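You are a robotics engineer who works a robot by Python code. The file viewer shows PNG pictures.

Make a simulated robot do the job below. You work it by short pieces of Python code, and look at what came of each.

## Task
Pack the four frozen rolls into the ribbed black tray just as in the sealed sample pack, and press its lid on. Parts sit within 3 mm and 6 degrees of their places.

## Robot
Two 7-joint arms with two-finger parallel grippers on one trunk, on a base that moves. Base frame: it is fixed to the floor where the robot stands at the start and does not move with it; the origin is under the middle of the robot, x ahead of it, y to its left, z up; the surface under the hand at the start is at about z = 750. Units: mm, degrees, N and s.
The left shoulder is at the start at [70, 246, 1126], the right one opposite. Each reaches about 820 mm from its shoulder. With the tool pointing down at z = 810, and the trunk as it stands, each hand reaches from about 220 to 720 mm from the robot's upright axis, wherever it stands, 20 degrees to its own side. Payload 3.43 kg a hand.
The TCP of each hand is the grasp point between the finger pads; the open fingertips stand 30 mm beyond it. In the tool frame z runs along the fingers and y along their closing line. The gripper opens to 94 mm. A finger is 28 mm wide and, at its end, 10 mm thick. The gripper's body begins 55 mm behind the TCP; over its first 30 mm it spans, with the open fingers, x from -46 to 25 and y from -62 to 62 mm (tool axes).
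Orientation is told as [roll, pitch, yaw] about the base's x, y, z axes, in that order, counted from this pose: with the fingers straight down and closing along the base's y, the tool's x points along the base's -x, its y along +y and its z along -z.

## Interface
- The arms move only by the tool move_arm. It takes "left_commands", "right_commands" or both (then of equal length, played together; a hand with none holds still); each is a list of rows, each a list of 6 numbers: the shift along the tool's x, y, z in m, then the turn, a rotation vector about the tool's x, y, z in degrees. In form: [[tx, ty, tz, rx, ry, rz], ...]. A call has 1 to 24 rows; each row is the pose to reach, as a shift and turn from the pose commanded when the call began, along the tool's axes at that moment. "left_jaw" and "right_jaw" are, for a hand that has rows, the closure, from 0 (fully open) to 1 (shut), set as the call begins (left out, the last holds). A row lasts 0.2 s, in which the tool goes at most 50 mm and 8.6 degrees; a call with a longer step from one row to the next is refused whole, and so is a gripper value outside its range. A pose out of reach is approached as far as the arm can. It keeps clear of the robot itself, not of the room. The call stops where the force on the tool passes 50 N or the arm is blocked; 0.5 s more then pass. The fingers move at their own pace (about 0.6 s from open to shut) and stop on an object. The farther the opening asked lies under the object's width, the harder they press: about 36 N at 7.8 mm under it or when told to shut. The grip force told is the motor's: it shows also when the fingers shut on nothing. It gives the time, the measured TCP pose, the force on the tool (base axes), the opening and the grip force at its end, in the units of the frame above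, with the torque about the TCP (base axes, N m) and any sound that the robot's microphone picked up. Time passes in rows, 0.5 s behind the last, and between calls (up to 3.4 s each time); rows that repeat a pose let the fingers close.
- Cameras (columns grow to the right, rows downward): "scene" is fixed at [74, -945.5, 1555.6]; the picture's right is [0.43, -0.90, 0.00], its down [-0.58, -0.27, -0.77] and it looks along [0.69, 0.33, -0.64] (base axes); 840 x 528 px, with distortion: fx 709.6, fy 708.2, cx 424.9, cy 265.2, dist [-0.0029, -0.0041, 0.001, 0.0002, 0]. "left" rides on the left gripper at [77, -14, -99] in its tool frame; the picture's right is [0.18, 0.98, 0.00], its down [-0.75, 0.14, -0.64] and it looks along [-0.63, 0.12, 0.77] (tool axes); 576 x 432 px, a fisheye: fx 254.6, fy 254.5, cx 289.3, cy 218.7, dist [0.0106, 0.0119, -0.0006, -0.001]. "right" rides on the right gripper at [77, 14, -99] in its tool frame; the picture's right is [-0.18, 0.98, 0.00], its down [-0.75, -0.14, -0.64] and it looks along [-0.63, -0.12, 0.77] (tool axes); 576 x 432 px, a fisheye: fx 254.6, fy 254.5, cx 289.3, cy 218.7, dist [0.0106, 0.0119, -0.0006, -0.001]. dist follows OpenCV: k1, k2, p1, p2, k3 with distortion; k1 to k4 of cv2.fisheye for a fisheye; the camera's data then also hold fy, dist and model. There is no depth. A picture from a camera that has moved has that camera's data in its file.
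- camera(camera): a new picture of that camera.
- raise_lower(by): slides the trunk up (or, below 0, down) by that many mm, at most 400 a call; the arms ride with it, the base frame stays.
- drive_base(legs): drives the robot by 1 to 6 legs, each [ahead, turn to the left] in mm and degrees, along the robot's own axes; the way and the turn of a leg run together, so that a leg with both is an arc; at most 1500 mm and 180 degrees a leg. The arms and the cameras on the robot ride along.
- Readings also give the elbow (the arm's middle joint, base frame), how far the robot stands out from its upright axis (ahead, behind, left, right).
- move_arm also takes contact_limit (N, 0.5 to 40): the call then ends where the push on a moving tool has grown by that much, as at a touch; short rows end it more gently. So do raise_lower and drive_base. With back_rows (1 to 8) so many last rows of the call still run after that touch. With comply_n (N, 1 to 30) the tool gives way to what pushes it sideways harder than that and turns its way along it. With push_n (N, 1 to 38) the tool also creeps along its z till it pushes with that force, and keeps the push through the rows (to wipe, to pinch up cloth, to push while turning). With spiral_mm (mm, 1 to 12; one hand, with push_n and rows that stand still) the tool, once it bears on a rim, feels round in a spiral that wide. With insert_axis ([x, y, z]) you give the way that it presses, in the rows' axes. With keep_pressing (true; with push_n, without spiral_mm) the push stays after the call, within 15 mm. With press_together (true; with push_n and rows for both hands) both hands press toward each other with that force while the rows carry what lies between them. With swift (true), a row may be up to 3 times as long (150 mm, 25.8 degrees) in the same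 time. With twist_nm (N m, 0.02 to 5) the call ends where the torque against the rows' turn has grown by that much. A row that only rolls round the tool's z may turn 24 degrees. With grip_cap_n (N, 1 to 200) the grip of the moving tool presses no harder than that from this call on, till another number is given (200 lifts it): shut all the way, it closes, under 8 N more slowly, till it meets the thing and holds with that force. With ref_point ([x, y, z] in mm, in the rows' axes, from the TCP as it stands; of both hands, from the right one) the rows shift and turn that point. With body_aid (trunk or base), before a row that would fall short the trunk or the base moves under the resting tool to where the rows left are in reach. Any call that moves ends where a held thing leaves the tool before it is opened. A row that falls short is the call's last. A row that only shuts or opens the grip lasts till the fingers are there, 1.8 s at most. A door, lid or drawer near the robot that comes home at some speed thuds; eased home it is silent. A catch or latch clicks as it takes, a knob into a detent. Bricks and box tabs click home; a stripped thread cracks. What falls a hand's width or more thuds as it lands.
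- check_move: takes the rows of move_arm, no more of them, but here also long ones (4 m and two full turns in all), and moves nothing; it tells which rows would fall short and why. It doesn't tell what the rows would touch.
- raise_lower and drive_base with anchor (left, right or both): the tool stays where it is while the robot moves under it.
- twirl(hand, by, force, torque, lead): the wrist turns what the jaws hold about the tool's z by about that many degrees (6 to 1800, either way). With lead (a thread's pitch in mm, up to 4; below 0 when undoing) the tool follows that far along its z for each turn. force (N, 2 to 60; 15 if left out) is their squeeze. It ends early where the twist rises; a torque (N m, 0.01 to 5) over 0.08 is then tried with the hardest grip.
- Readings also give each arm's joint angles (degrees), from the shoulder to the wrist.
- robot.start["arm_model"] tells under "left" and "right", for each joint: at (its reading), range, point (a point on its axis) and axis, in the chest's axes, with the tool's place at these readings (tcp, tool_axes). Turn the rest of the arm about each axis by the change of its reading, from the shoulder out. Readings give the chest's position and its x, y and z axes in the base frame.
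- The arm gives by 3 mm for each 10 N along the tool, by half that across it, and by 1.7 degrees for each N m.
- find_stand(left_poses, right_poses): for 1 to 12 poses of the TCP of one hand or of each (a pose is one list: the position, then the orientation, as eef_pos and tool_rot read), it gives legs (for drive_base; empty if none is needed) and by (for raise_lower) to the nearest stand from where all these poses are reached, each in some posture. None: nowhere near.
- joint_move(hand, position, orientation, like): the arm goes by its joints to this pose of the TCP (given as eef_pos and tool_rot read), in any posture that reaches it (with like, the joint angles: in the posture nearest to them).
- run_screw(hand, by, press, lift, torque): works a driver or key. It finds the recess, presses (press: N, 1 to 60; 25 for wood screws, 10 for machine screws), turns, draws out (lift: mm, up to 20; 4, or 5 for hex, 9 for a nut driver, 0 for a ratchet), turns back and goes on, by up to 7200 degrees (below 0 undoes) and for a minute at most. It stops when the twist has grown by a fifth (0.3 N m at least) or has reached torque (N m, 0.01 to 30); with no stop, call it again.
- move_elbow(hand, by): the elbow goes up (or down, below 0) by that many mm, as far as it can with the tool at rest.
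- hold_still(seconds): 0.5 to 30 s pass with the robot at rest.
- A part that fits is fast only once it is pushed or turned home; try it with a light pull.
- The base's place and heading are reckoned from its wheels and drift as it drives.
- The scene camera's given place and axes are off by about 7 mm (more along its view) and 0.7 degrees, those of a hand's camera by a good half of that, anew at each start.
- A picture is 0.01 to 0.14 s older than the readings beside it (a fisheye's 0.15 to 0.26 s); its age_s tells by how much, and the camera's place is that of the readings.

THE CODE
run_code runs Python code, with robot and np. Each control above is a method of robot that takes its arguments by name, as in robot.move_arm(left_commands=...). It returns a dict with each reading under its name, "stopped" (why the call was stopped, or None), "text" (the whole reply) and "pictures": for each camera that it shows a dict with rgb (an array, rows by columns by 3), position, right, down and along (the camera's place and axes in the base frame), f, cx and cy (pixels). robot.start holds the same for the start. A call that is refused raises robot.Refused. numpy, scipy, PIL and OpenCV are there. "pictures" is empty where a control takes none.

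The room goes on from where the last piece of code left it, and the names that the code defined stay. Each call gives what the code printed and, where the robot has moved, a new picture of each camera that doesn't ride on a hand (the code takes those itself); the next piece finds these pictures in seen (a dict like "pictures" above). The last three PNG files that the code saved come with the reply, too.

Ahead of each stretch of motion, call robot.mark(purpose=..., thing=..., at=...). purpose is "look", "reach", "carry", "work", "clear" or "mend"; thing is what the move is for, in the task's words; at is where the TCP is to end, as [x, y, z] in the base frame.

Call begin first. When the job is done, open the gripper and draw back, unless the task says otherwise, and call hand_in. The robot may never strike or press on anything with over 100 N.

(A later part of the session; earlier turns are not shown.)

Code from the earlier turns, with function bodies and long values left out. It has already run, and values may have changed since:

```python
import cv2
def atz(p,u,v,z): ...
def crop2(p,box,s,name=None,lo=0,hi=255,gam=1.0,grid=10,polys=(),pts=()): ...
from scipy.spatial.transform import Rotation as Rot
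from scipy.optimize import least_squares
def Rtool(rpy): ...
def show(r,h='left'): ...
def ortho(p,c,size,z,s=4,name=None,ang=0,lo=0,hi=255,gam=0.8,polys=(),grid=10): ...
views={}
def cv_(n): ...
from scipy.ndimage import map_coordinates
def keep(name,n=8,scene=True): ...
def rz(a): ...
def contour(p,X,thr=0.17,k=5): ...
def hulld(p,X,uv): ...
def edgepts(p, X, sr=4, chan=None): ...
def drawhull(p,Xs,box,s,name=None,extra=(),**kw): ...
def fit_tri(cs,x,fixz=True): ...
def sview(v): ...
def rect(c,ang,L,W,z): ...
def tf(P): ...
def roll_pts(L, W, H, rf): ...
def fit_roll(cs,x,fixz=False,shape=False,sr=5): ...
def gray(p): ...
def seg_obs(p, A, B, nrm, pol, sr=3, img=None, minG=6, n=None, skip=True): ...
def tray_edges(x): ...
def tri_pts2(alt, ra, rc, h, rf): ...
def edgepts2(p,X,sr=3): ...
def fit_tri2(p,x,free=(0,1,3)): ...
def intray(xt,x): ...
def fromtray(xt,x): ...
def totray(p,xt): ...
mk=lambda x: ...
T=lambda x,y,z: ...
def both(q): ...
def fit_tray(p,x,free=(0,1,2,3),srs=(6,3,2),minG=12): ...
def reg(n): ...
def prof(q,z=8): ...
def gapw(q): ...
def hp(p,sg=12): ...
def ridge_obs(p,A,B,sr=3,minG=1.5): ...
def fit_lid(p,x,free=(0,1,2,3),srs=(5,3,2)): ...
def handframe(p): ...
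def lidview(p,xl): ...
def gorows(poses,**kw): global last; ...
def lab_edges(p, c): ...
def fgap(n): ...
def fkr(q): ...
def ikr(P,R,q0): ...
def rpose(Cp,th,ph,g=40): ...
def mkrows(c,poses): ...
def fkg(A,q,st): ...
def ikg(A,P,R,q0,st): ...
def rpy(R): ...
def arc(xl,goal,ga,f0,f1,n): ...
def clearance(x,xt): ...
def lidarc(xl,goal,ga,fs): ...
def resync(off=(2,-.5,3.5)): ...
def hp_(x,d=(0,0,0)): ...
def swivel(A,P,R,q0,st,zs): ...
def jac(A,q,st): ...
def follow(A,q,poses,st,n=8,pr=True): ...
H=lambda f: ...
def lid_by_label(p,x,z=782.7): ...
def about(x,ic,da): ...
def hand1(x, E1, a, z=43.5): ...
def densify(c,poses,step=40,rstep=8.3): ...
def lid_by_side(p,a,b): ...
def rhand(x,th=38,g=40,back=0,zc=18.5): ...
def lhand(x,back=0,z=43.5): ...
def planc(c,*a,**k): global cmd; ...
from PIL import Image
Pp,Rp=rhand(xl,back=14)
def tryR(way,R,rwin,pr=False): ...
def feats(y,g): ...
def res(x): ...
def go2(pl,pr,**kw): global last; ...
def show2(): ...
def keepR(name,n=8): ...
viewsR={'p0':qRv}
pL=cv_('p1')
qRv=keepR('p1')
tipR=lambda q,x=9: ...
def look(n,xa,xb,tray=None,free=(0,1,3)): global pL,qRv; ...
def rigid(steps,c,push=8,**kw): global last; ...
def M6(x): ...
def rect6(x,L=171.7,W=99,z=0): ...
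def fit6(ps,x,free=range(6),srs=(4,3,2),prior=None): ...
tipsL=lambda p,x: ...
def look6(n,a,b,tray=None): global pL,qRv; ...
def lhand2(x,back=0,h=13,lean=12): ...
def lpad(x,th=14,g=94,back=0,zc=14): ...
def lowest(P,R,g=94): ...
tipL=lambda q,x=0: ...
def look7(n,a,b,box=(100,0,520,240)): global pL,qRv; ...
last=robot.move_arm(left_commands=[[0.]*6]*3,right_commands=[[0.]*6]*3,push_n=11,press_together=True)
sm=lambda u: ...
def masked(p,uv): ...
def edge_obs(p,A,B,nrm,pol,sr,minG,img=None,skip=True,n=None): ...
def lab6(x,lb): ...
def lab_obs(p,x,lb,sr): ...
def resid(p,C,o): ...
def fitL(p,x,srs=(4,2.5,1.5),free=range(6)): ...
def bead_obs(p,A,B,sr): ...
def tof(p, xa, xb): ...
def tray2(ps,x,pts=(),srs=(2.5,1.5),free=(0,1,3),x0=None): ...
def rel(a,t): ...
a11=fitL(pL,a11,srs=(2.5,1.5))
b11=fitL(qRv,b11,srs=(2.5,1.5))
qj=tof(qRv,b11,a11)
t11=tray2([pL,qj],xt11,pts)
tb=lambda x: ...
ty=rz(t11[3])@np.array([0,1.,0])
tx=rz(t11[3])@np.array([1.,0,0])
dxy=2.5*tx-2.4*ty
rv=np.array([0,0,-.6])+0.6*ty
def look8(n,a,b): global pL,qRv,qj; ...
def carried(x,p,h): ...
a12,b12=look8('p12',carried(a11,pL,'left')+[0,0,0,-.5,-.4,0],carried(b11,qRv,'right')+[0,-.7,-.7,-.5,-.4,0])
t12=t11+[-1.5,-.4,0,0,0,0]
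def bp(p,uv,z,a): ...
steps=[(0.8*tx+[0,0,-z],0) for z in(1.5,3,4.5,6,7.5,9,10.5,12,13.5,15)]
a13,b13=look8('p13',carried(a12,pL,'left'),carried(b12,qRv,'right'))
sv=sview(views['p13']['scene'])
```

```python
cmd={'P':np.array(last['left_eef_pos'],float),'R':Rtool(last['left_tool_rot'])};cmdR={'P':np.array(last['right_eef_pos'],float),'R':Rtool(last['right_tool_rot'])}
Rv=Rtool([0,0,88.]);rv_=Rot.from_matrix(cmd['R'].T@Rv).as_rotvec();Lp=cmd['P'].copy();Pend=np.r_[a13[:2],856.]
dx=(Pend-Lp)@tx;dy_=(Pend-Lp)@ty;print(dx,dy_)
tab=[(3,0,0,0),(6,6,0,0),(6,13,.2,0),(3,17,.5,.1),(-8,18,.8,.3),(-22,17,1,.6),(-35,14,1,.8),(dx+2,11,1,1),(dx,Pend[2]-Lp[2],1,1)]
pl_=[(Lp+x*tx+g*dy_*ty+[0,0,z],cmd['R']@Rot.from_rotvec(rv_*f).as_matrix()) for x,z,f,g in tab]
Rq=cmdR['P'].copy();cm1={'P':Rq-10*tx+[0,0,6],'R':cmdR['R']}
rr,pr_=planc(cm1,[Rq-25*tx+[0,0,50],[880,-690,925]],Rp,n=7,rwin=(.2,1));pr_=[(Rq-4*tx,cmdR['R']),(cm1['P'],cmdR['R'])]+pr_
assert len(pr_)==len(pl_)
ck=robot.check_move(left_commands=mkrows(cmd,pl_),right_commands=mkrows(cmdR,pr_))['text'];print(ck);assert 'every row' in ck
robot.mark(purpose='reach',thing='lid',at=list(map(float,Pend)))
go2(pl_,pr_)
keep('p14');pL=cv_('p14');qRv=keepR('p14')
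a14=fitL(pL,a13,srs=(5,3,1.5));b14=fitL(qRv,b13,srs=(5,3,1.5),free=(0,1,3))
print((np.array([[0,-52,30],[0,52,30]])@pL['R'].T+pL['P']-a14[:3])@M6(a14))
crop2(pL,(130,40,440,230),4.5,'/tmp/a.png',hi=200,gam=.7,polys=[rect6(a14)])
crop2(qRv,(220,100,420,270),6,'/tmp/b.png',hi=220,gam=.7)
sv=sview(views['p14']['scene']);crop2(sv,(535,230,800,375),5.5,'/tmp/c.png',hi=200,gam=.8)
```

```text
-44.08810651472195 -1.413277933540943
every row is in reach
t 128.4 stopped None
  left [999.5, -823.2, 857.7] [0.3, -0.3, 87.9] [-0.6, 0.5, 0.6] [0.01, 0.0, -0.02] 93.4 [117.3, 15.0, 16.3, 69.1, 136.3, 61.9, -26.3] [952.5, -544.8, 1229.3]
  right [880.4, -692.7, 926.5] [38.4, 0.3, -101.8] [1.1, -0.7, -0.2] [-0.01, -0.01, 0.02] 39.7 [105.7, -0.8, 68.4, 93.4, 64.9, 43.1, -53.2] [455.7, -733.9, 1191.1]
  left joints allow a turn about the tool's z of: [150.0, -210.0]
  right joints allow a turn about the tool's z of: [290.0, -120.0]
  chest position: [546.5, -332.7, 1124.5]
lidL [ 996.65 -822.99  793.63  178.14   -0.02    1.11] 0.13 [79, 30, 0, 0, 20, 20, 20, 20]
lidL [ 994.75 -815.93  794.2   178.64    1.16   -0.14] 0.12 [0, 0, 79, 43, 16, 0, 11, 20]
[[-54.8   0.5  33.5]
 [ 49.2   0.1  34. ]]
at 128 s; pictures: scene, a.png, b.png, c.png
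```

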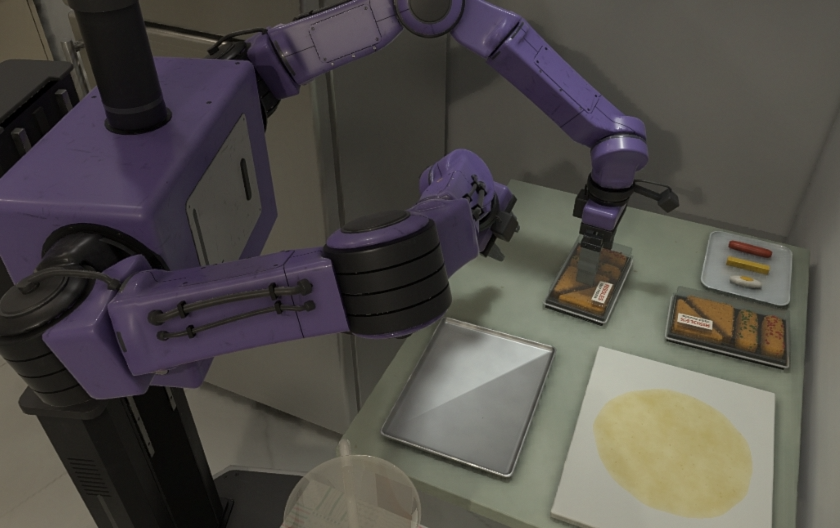

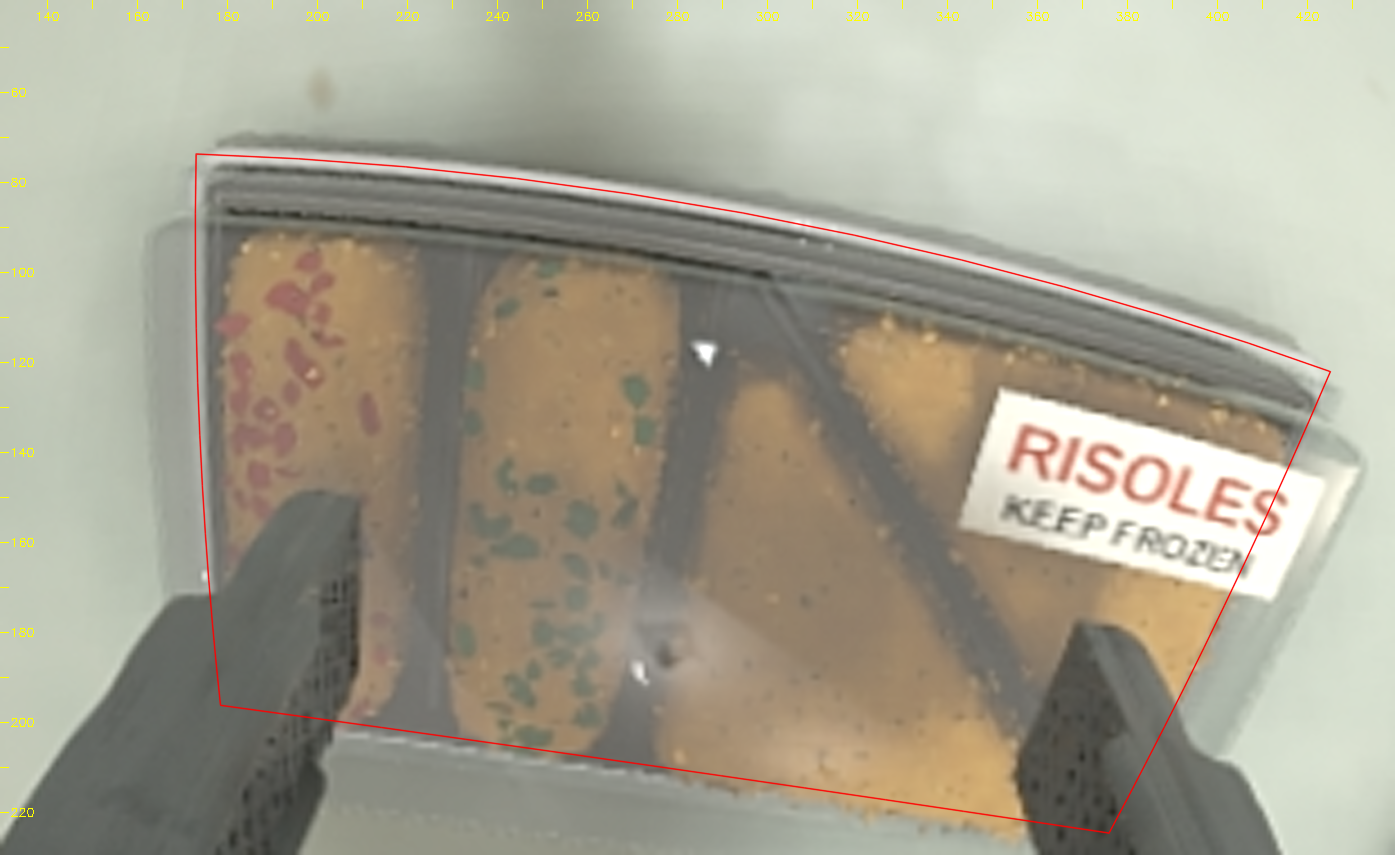

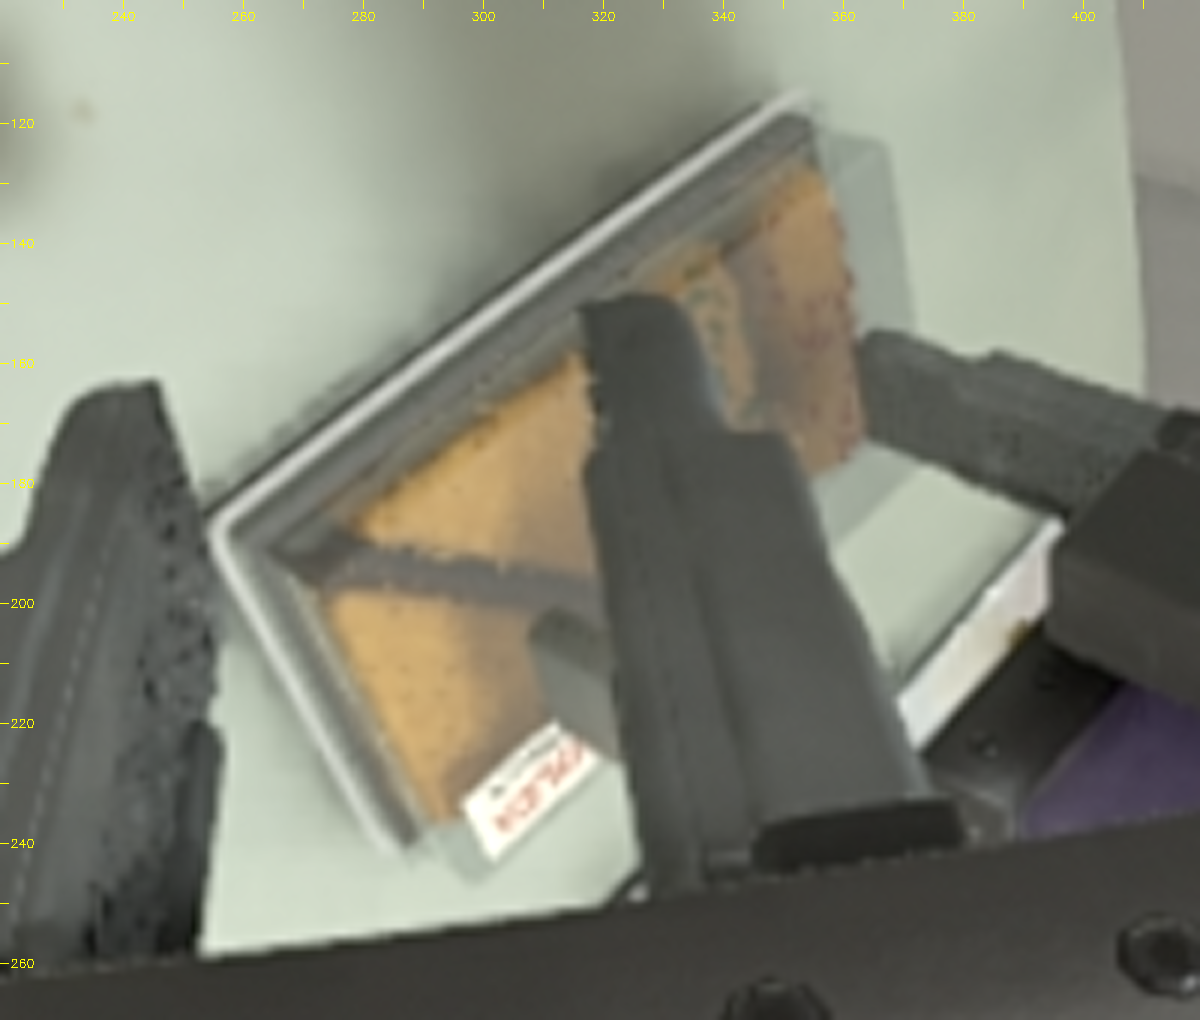

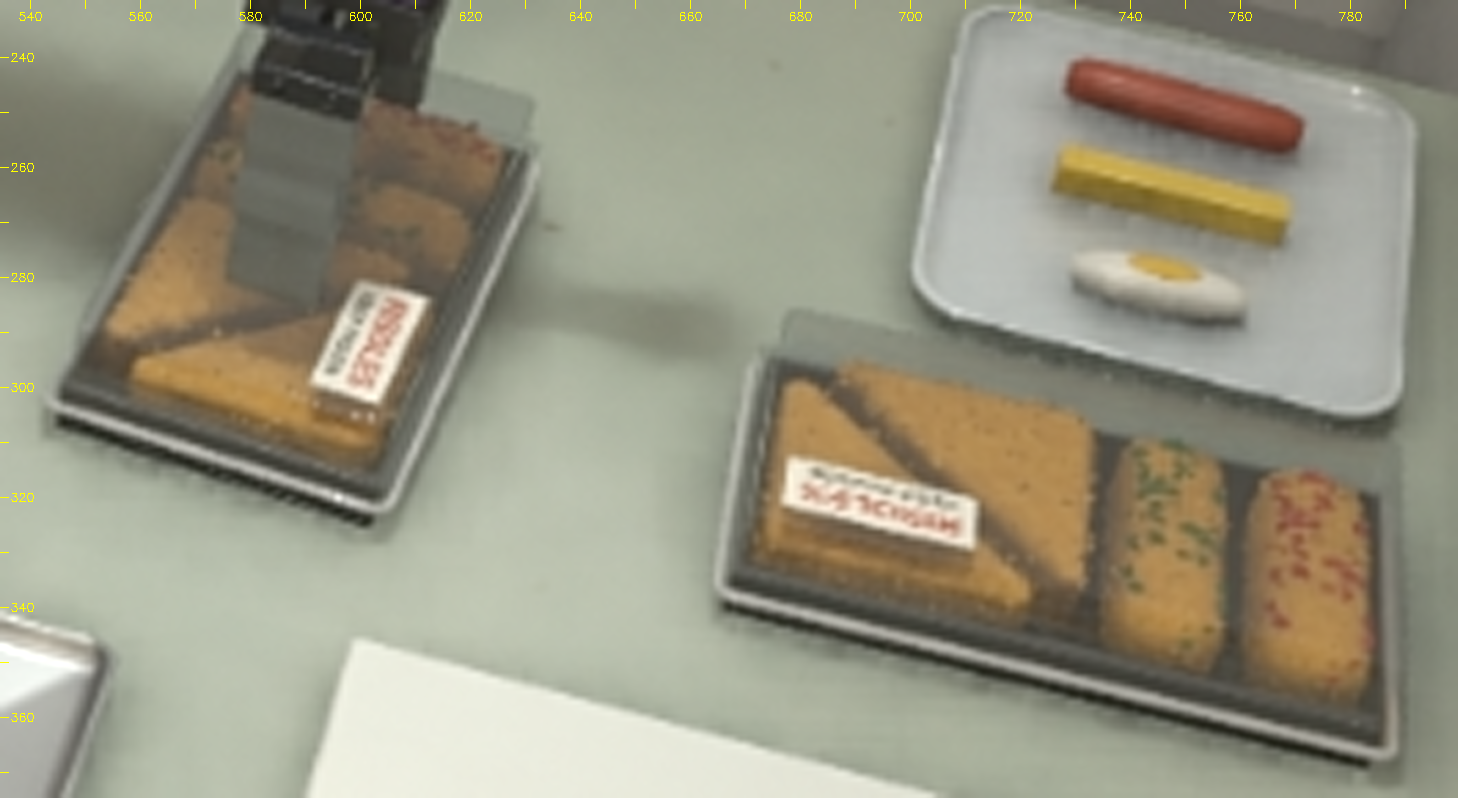

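```python
robot.mark(purpose='work',thing='lid',at=[997.,-823.,847.])
P_=cmd['P']-2.5*tx
gorows([(P_+[0,0,-3],cmd['R']),(P_+[0,0,-6],cmd['R']),(P_+[0,0,-8],cmd['R']),(P_+[0,0,-10],cmd['R'])],contact_limit=3)
last=robot.move_arm(left_commands=[[0.]*6]*7,push_n=30);show(last)
keep('p15');pL=cv_('p15');qRv=keepR('p15')
def lift_of(n0,n1):
    p0,p1=sview(views[n0]['scene']),sview(views[n1]['scene'])
    x0=fitL(p0,np.r_[994.6,-823.5,792,178,0,0],srs=(2.5,1.5,1.2),free=(0,1,3));x1=fitL(p1,x0,srs=(2,1.5,1.2),free=(2,))
    y0=fitL(viewsR[n0],b14,srs=(2,1.5),free=(0,1,3));q=dict(viewsR[n0]);q['f32']=viewsR[n1]['f32'];y1=fitL(q,y0,srs=(2.5,1.5),free=(2,))
    print('dz scene',round(x1[2]-x0[2],2),'dz right',round(y1[2]-y0[2],2))
lift_of('p14','p15')
crop2(pL,(130,40,440,230),4.5,'/tmp/a.png',hi=200,gam=.7)
crop2(qRv,(220,100,420,270),6,'/tmp/b.png',hi=220,gam=.7)
sv=sview(views['p15']['scene']);crop2(sv,(535,230,800,375),5.5,'/tmp/c.png',hi=200,gam=.8)
```

```text
t 130.0 stopped stopped in row 4 (left hand): the force on the tool changed by as much as was asked; the commanded pose now lies on the row's line, as far along as the tool got
  _eef_pos [995.8, -823.5, 850.0]
  _tool_rot [0.2, -0.2, 87.8]
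  _wrist_force [-0.3, 0.2, 1.1]
  _wrist_torque [-0.01, -0.05, 0.04]
  _finger_gap 93.8
  _finger_force 0.1
  _joint angles [116.5, 14.7, 16.6, 69.1, 136.1, 61.1, -25.5]
  _elbow [946.8, -547.8, 1225.8]
  left joints allow a turn about the tool's z of: [150.0, -210.0]
  robot x, y, heading: [547.8, -331.2, -70.7]
  stands out: [713.0, 272.0, 376.0, 309.0]
  chest position: [546.4, -332.5, 1124.4]
  stopped in row 4 (left hand): the force on the tool changed by as much as was asked; the commanded pose now lies on the row's line, as far along as the tool got
t 131.6 stopped None
  _eef_pos [994.3, -822.5, 848.2]
  _tool_rot [-0.1, 0.2, 87.7]
  _wrist_force [0.7, 1.6, 29.1]
  _wrist_torque [0.15, 0.07, -0.01]
  _finger_gap 93.8
  _finger_force 0.2
  _joint angles [115.4, 14.7, 17.1, 67.9, 135.8, 60.9, -25.4]
  _elbow [948.5, -549.0, 1222.8]
  left joints allow a turn about the tool's z of: [150.0, -210.0]
  robot x, y, heading: [547.8, -331.2, -70.7]
  stands out: [712.0, 272.0, 375.0, 310.0]
  chest position: [542.9, -328.5, 1124.9]
  heard: snap
lidL [ 993.32 -823.81  792.    177.6     0.      0.  ] 0.23 [75, 0, 10, 43, 20, 20, 20, 20]
lidL [ 993.32 -823.81  790.14  177.6     0.      0.  ] 0.32 [75, 8, 13, 43, 20, 20, 20, 20]
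lidL [ 994.75 -815.93  794.2   178.64    1.16   -0.14] 0.12 [0, 0, 79, 43, 16, 0, 11, 20]
lidL [ 994.75 -815.93  794.53  178.64    1.16   -0.14] 0.39 [1, 0, 79, 43, 14, 0, 8, 20]
dz scene -1.86 dz right 0.34
at 132 s; pictures: scene, a.png, b.png, c.png
```

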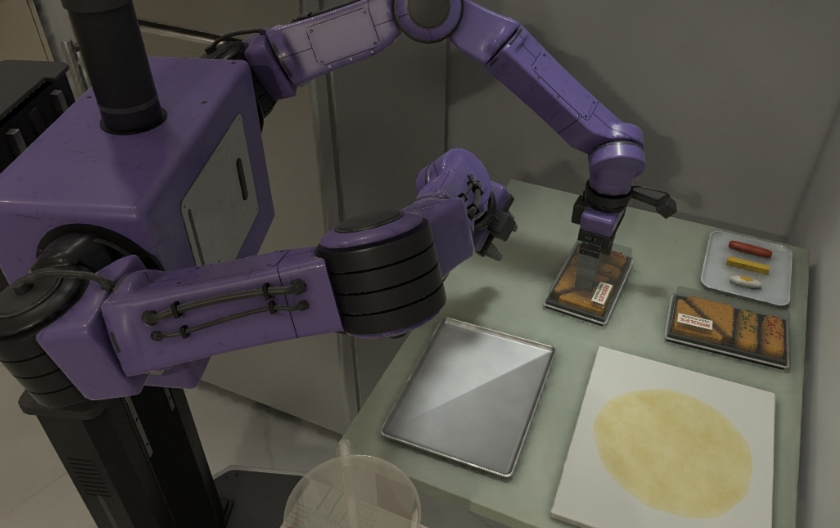

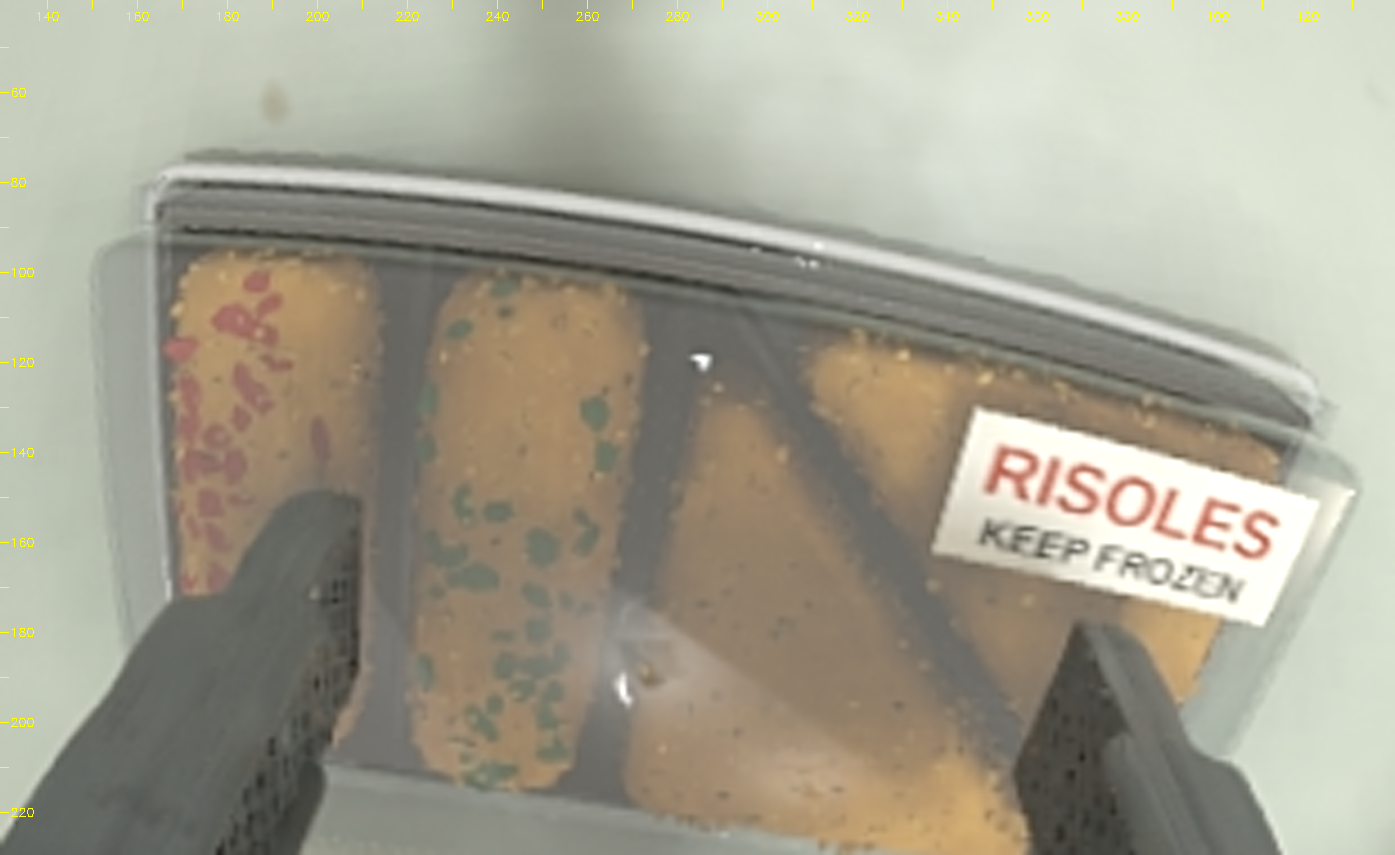

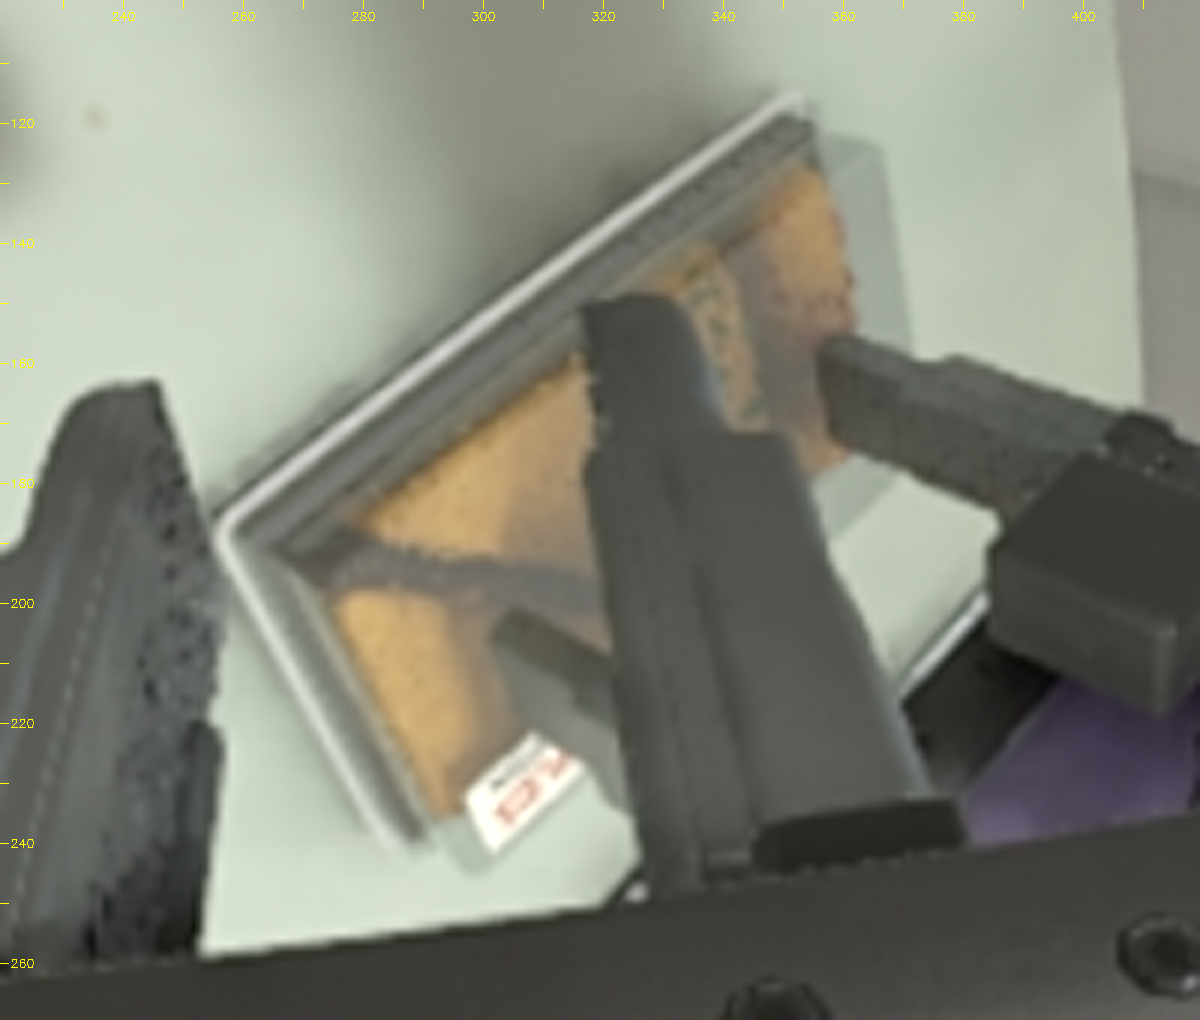

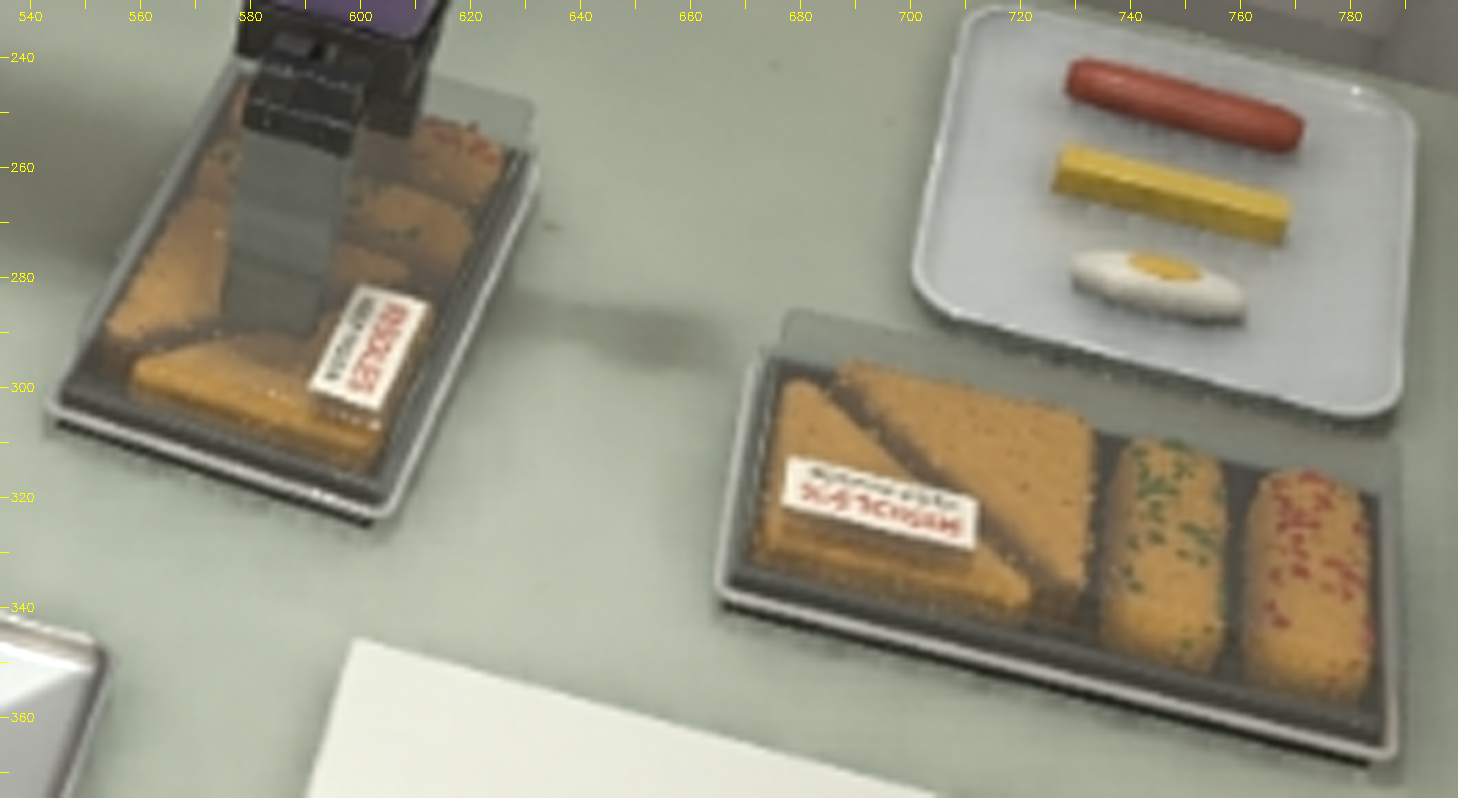

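```python
cmd={'P':np.array(last['left_eef_pos'],float)-[0,0,9],'R':Rtool(last['left_tool_rot'])}
Pe=np.array([1005.,-815.,965.])
rl,pl_=planc(cmd,[cmd['P']+[0,0,60],Pe],cmd['R'],n=6);rr,pr_=planc(cmdR,[cmdR['P']+[-15,0,25]],cmdR['R'],n=len(pl_))
ck=robot.check_move(left_commands=rl,right_commands=rr)['text'];print(ck);assert 'every row' in ck
robot.mark(purpose='clear',thing='lid',at=list(map(float,Pe)))
go2(pl_,pr_,right_jaw=0)
keep('p16');pL=cv_('p16');qRv=keepR('p16')
S_=[sview(views[n]['scene']) for n in('p14','p15','p16')]
x0=fitL(S_[0],np.r_[994.6,-823.5,792,178,0,0],srs=(2.5,1.5,1.2),free=(0,1,3))
for s_ in S_[1:]: fitL(s_,x0,srs=(2,1.5,1.2),free=(2,))
a16=fitL(pL,a14+[0,0,-2,0,0,-.6],srs=(6,3,1.5),free=(0,1,3));a16=fitL(pL,a16,srs=(1.5,1.5))
crop2(pL,(180,10,420,160),6,'/tmp/a.png',hi=220,gam=.8)
ortho(S_[2],[994,-823],(200,125),806,s=4,name='/tmp/b1.png',ang=-2.3,hi=200)
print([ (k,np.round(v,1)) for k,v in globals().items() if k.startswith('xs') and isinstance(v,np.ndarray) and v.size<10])
crop2(S_[2],(535,230,800,375),5.5,'/tmp/c.png',hi=200,gam=.8)
```

```text
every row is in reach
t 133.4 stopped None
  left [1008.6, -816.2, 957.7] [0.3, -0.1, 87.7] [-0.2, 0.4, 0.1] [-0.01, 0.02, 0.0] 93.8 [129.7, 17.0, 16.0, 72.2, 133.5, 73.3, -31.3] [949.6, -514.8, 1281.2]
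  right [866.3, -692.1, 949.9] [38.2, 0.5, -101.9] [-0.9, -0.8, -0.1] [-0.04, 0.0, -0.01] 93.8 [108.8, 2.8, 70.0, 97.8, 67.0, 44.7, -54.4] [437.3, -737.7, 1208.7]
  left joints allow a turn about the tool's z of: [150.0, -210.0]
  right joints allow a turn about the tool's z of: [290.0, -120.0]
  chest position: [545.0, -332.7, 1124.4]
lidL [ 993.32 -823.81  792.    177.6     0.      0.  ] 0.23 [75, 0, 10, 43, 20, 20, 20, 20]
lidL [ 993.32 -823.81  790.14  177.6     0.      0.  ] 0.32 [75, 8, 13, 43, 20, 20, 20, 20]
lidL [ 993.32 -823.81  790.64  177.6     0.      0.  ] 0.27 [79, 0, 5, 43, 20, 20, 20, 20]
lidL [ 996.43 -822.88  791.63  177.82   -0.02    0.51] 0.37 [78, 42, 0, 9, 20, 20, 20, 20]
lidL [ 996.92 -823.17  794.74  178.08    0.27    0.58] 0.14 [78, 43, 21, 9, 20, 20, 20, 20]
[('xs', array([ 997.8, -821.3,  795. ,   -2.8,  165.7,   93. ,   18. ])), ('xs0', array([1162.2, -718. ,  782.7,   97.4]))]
at 133 s; pictures: scene, a.png, b1.png, c.png
```

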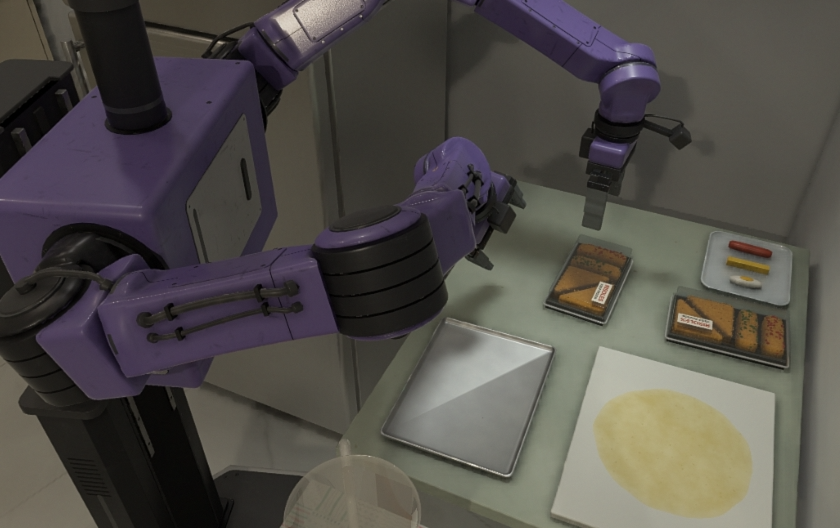

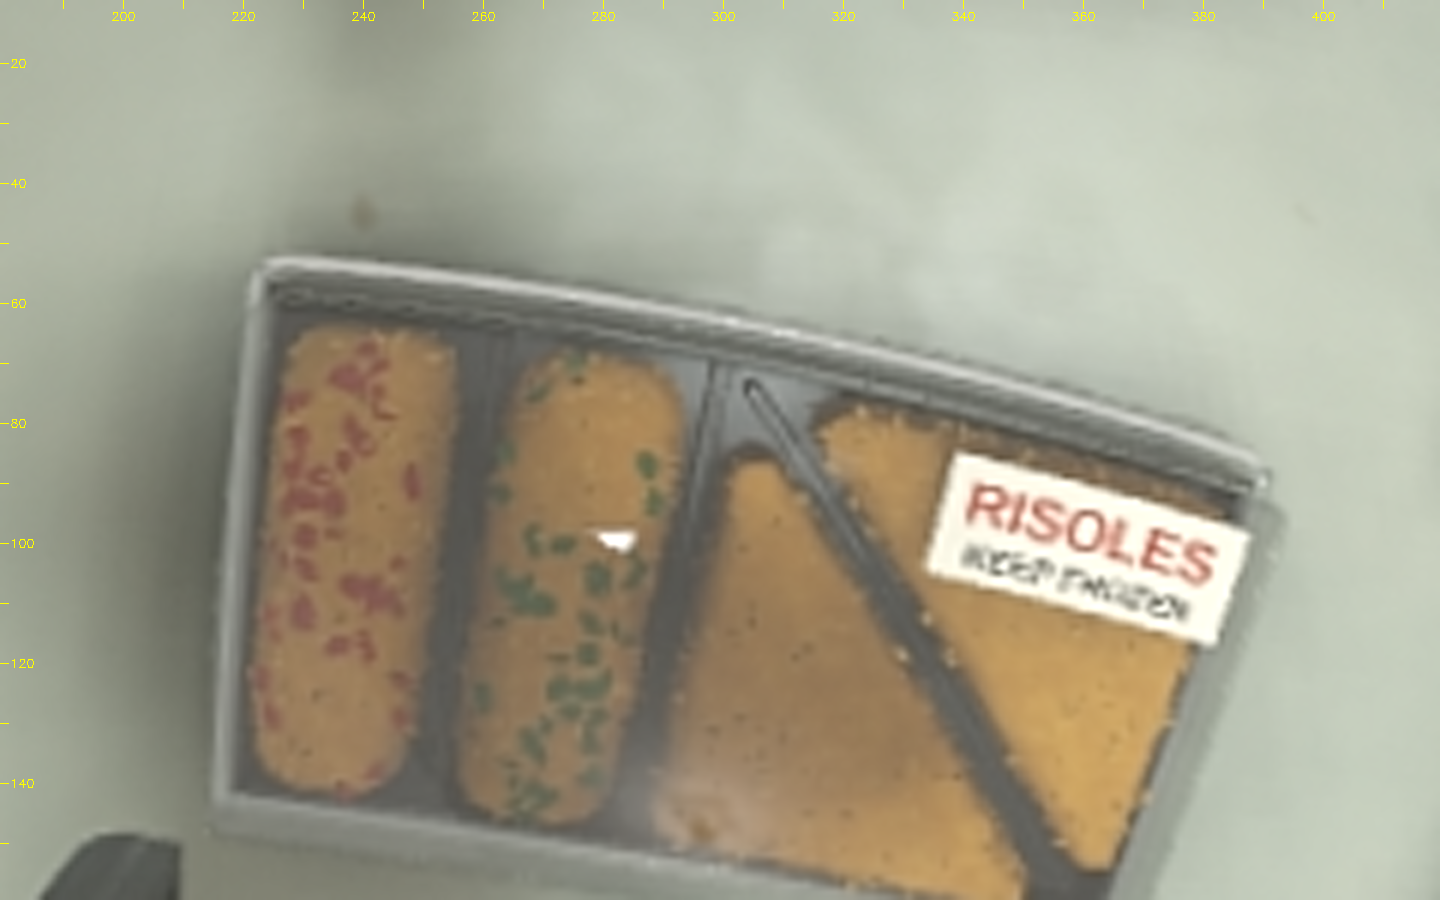

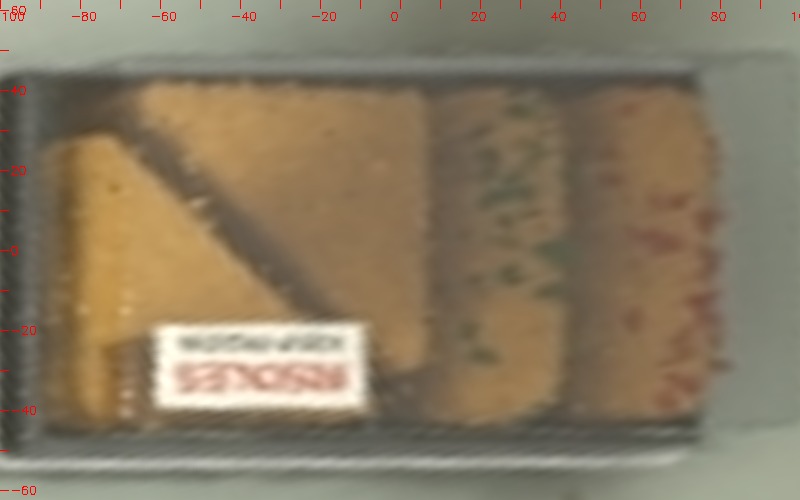

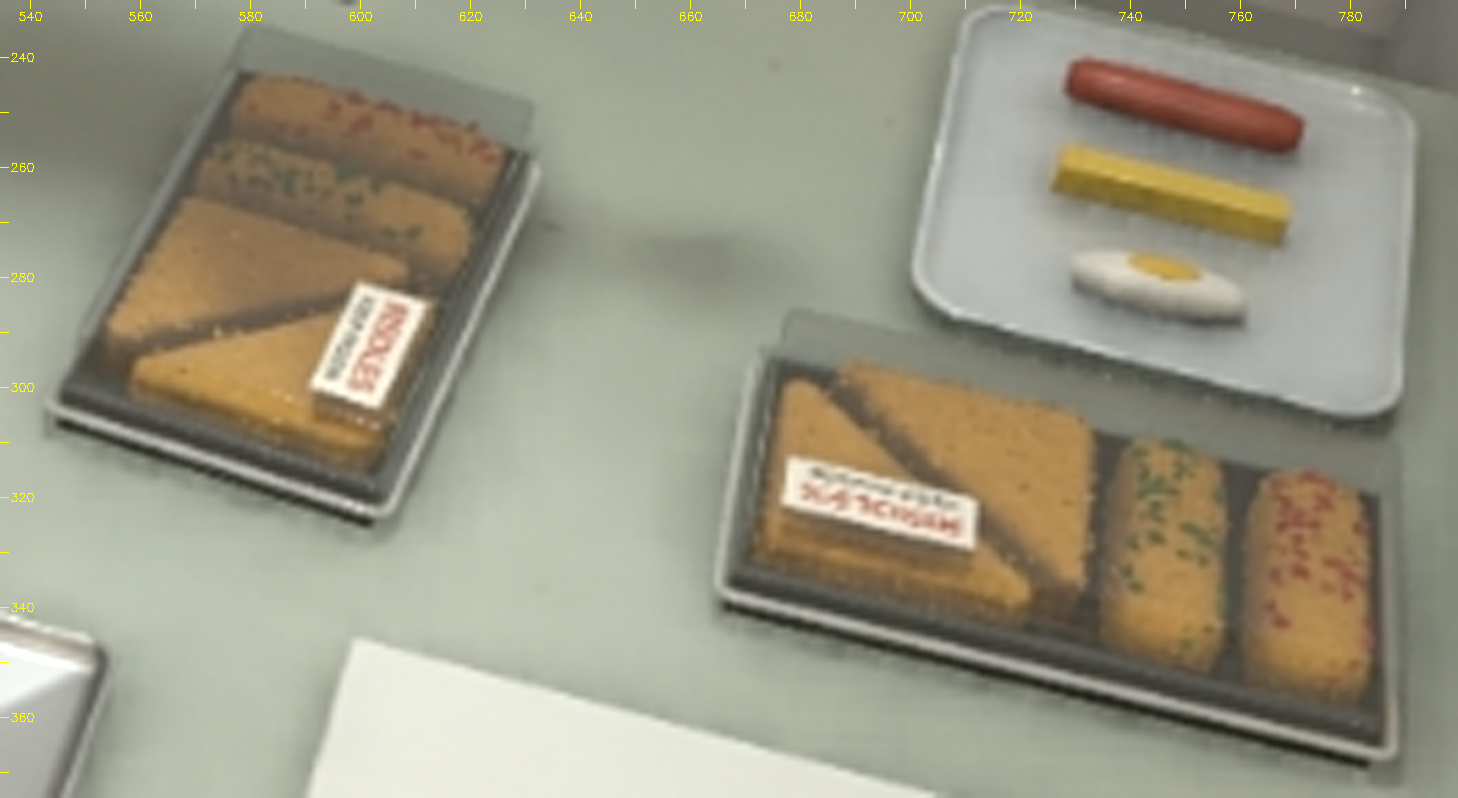

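```python
A=views['p0']['scene']['f32'];B=views['p16']['scene']['f32']
org=lambda f:cv2.GaussianBlur(((f[...,0]-f[...,2])).astype(np.float32),(0,0),.7)
for nm,(u0,v0,u1,v1) in dict(red=(580,243,624,262),green=(572,256,616,276),tri2=(553,266,592,292),tri1=(556,292,588,312)).items():
    g=np.mgrid[v0:v1,u0:u1].astype(float);a=org(A)[v0:v1,u0:u1]
    s=least_squares(lambda d:(map_coordinates(org(B),[g[0]+d[1],g[1]+d[0]],order=3)*d[2]+d[3]-a).ravel(),[.01,.01,1.3,.1],diff_step=1e-1);print(nm,np.round(s.x[:2],2).tolist(),'px')
# bead height over the tray's foot, both packs
for nm,(u0,v0,u1,v1) in dict(mine=(552,306.5,596,321.5),sample=(680,342,770,362.5)).items():
    u=np.linspace(u0,u1,60);v=np.linspace(v0,v1,60);o=np.arange(-4,8,.1);I=map_coordinates(B.mean(-1),[v[:,None]+o,u[:,None]+0*o],order=3)
    j=I[:,:60].argmax(1);Pf=np.mean([I[i,j[i]:j[i]+55] for i in range(60)],0);print(nm,'foot edge below bead, px',round(np.diff(Pf).argmax()*.1,1),Pf[::5].round())
Image.fromarray(np.vstack([robot.start['pictures']['scene']['rgb'],views['p16']['scene']['rgb']])).save('/tmp/a.png')
```

```text
red [-0.01, -0.57] px
green [-0.57, -0.16] px
tri2 [-0.96, 0.21] px
tri1 [0.75, -0.06] px
mine foot edge below bead, px 3.1 [131. 116.  81.  48.  30.  32.  48.  71.  86.  91.  93.]
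sample foot edge below bead, px 3.3 [121. 107.  75.  42.  23.  20.  33.  53.  70.  76.  77.]
at 133 s; pictures: a.png
```

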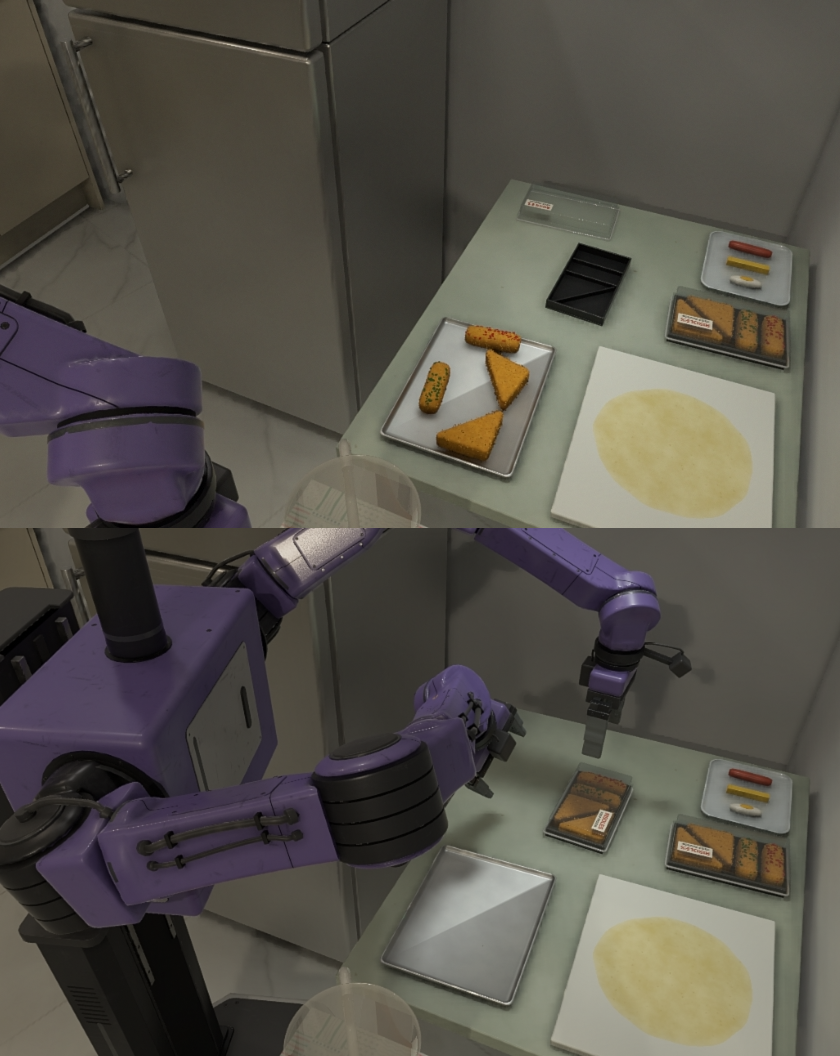

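Request:
hand_in()

```text
Handed in.
```

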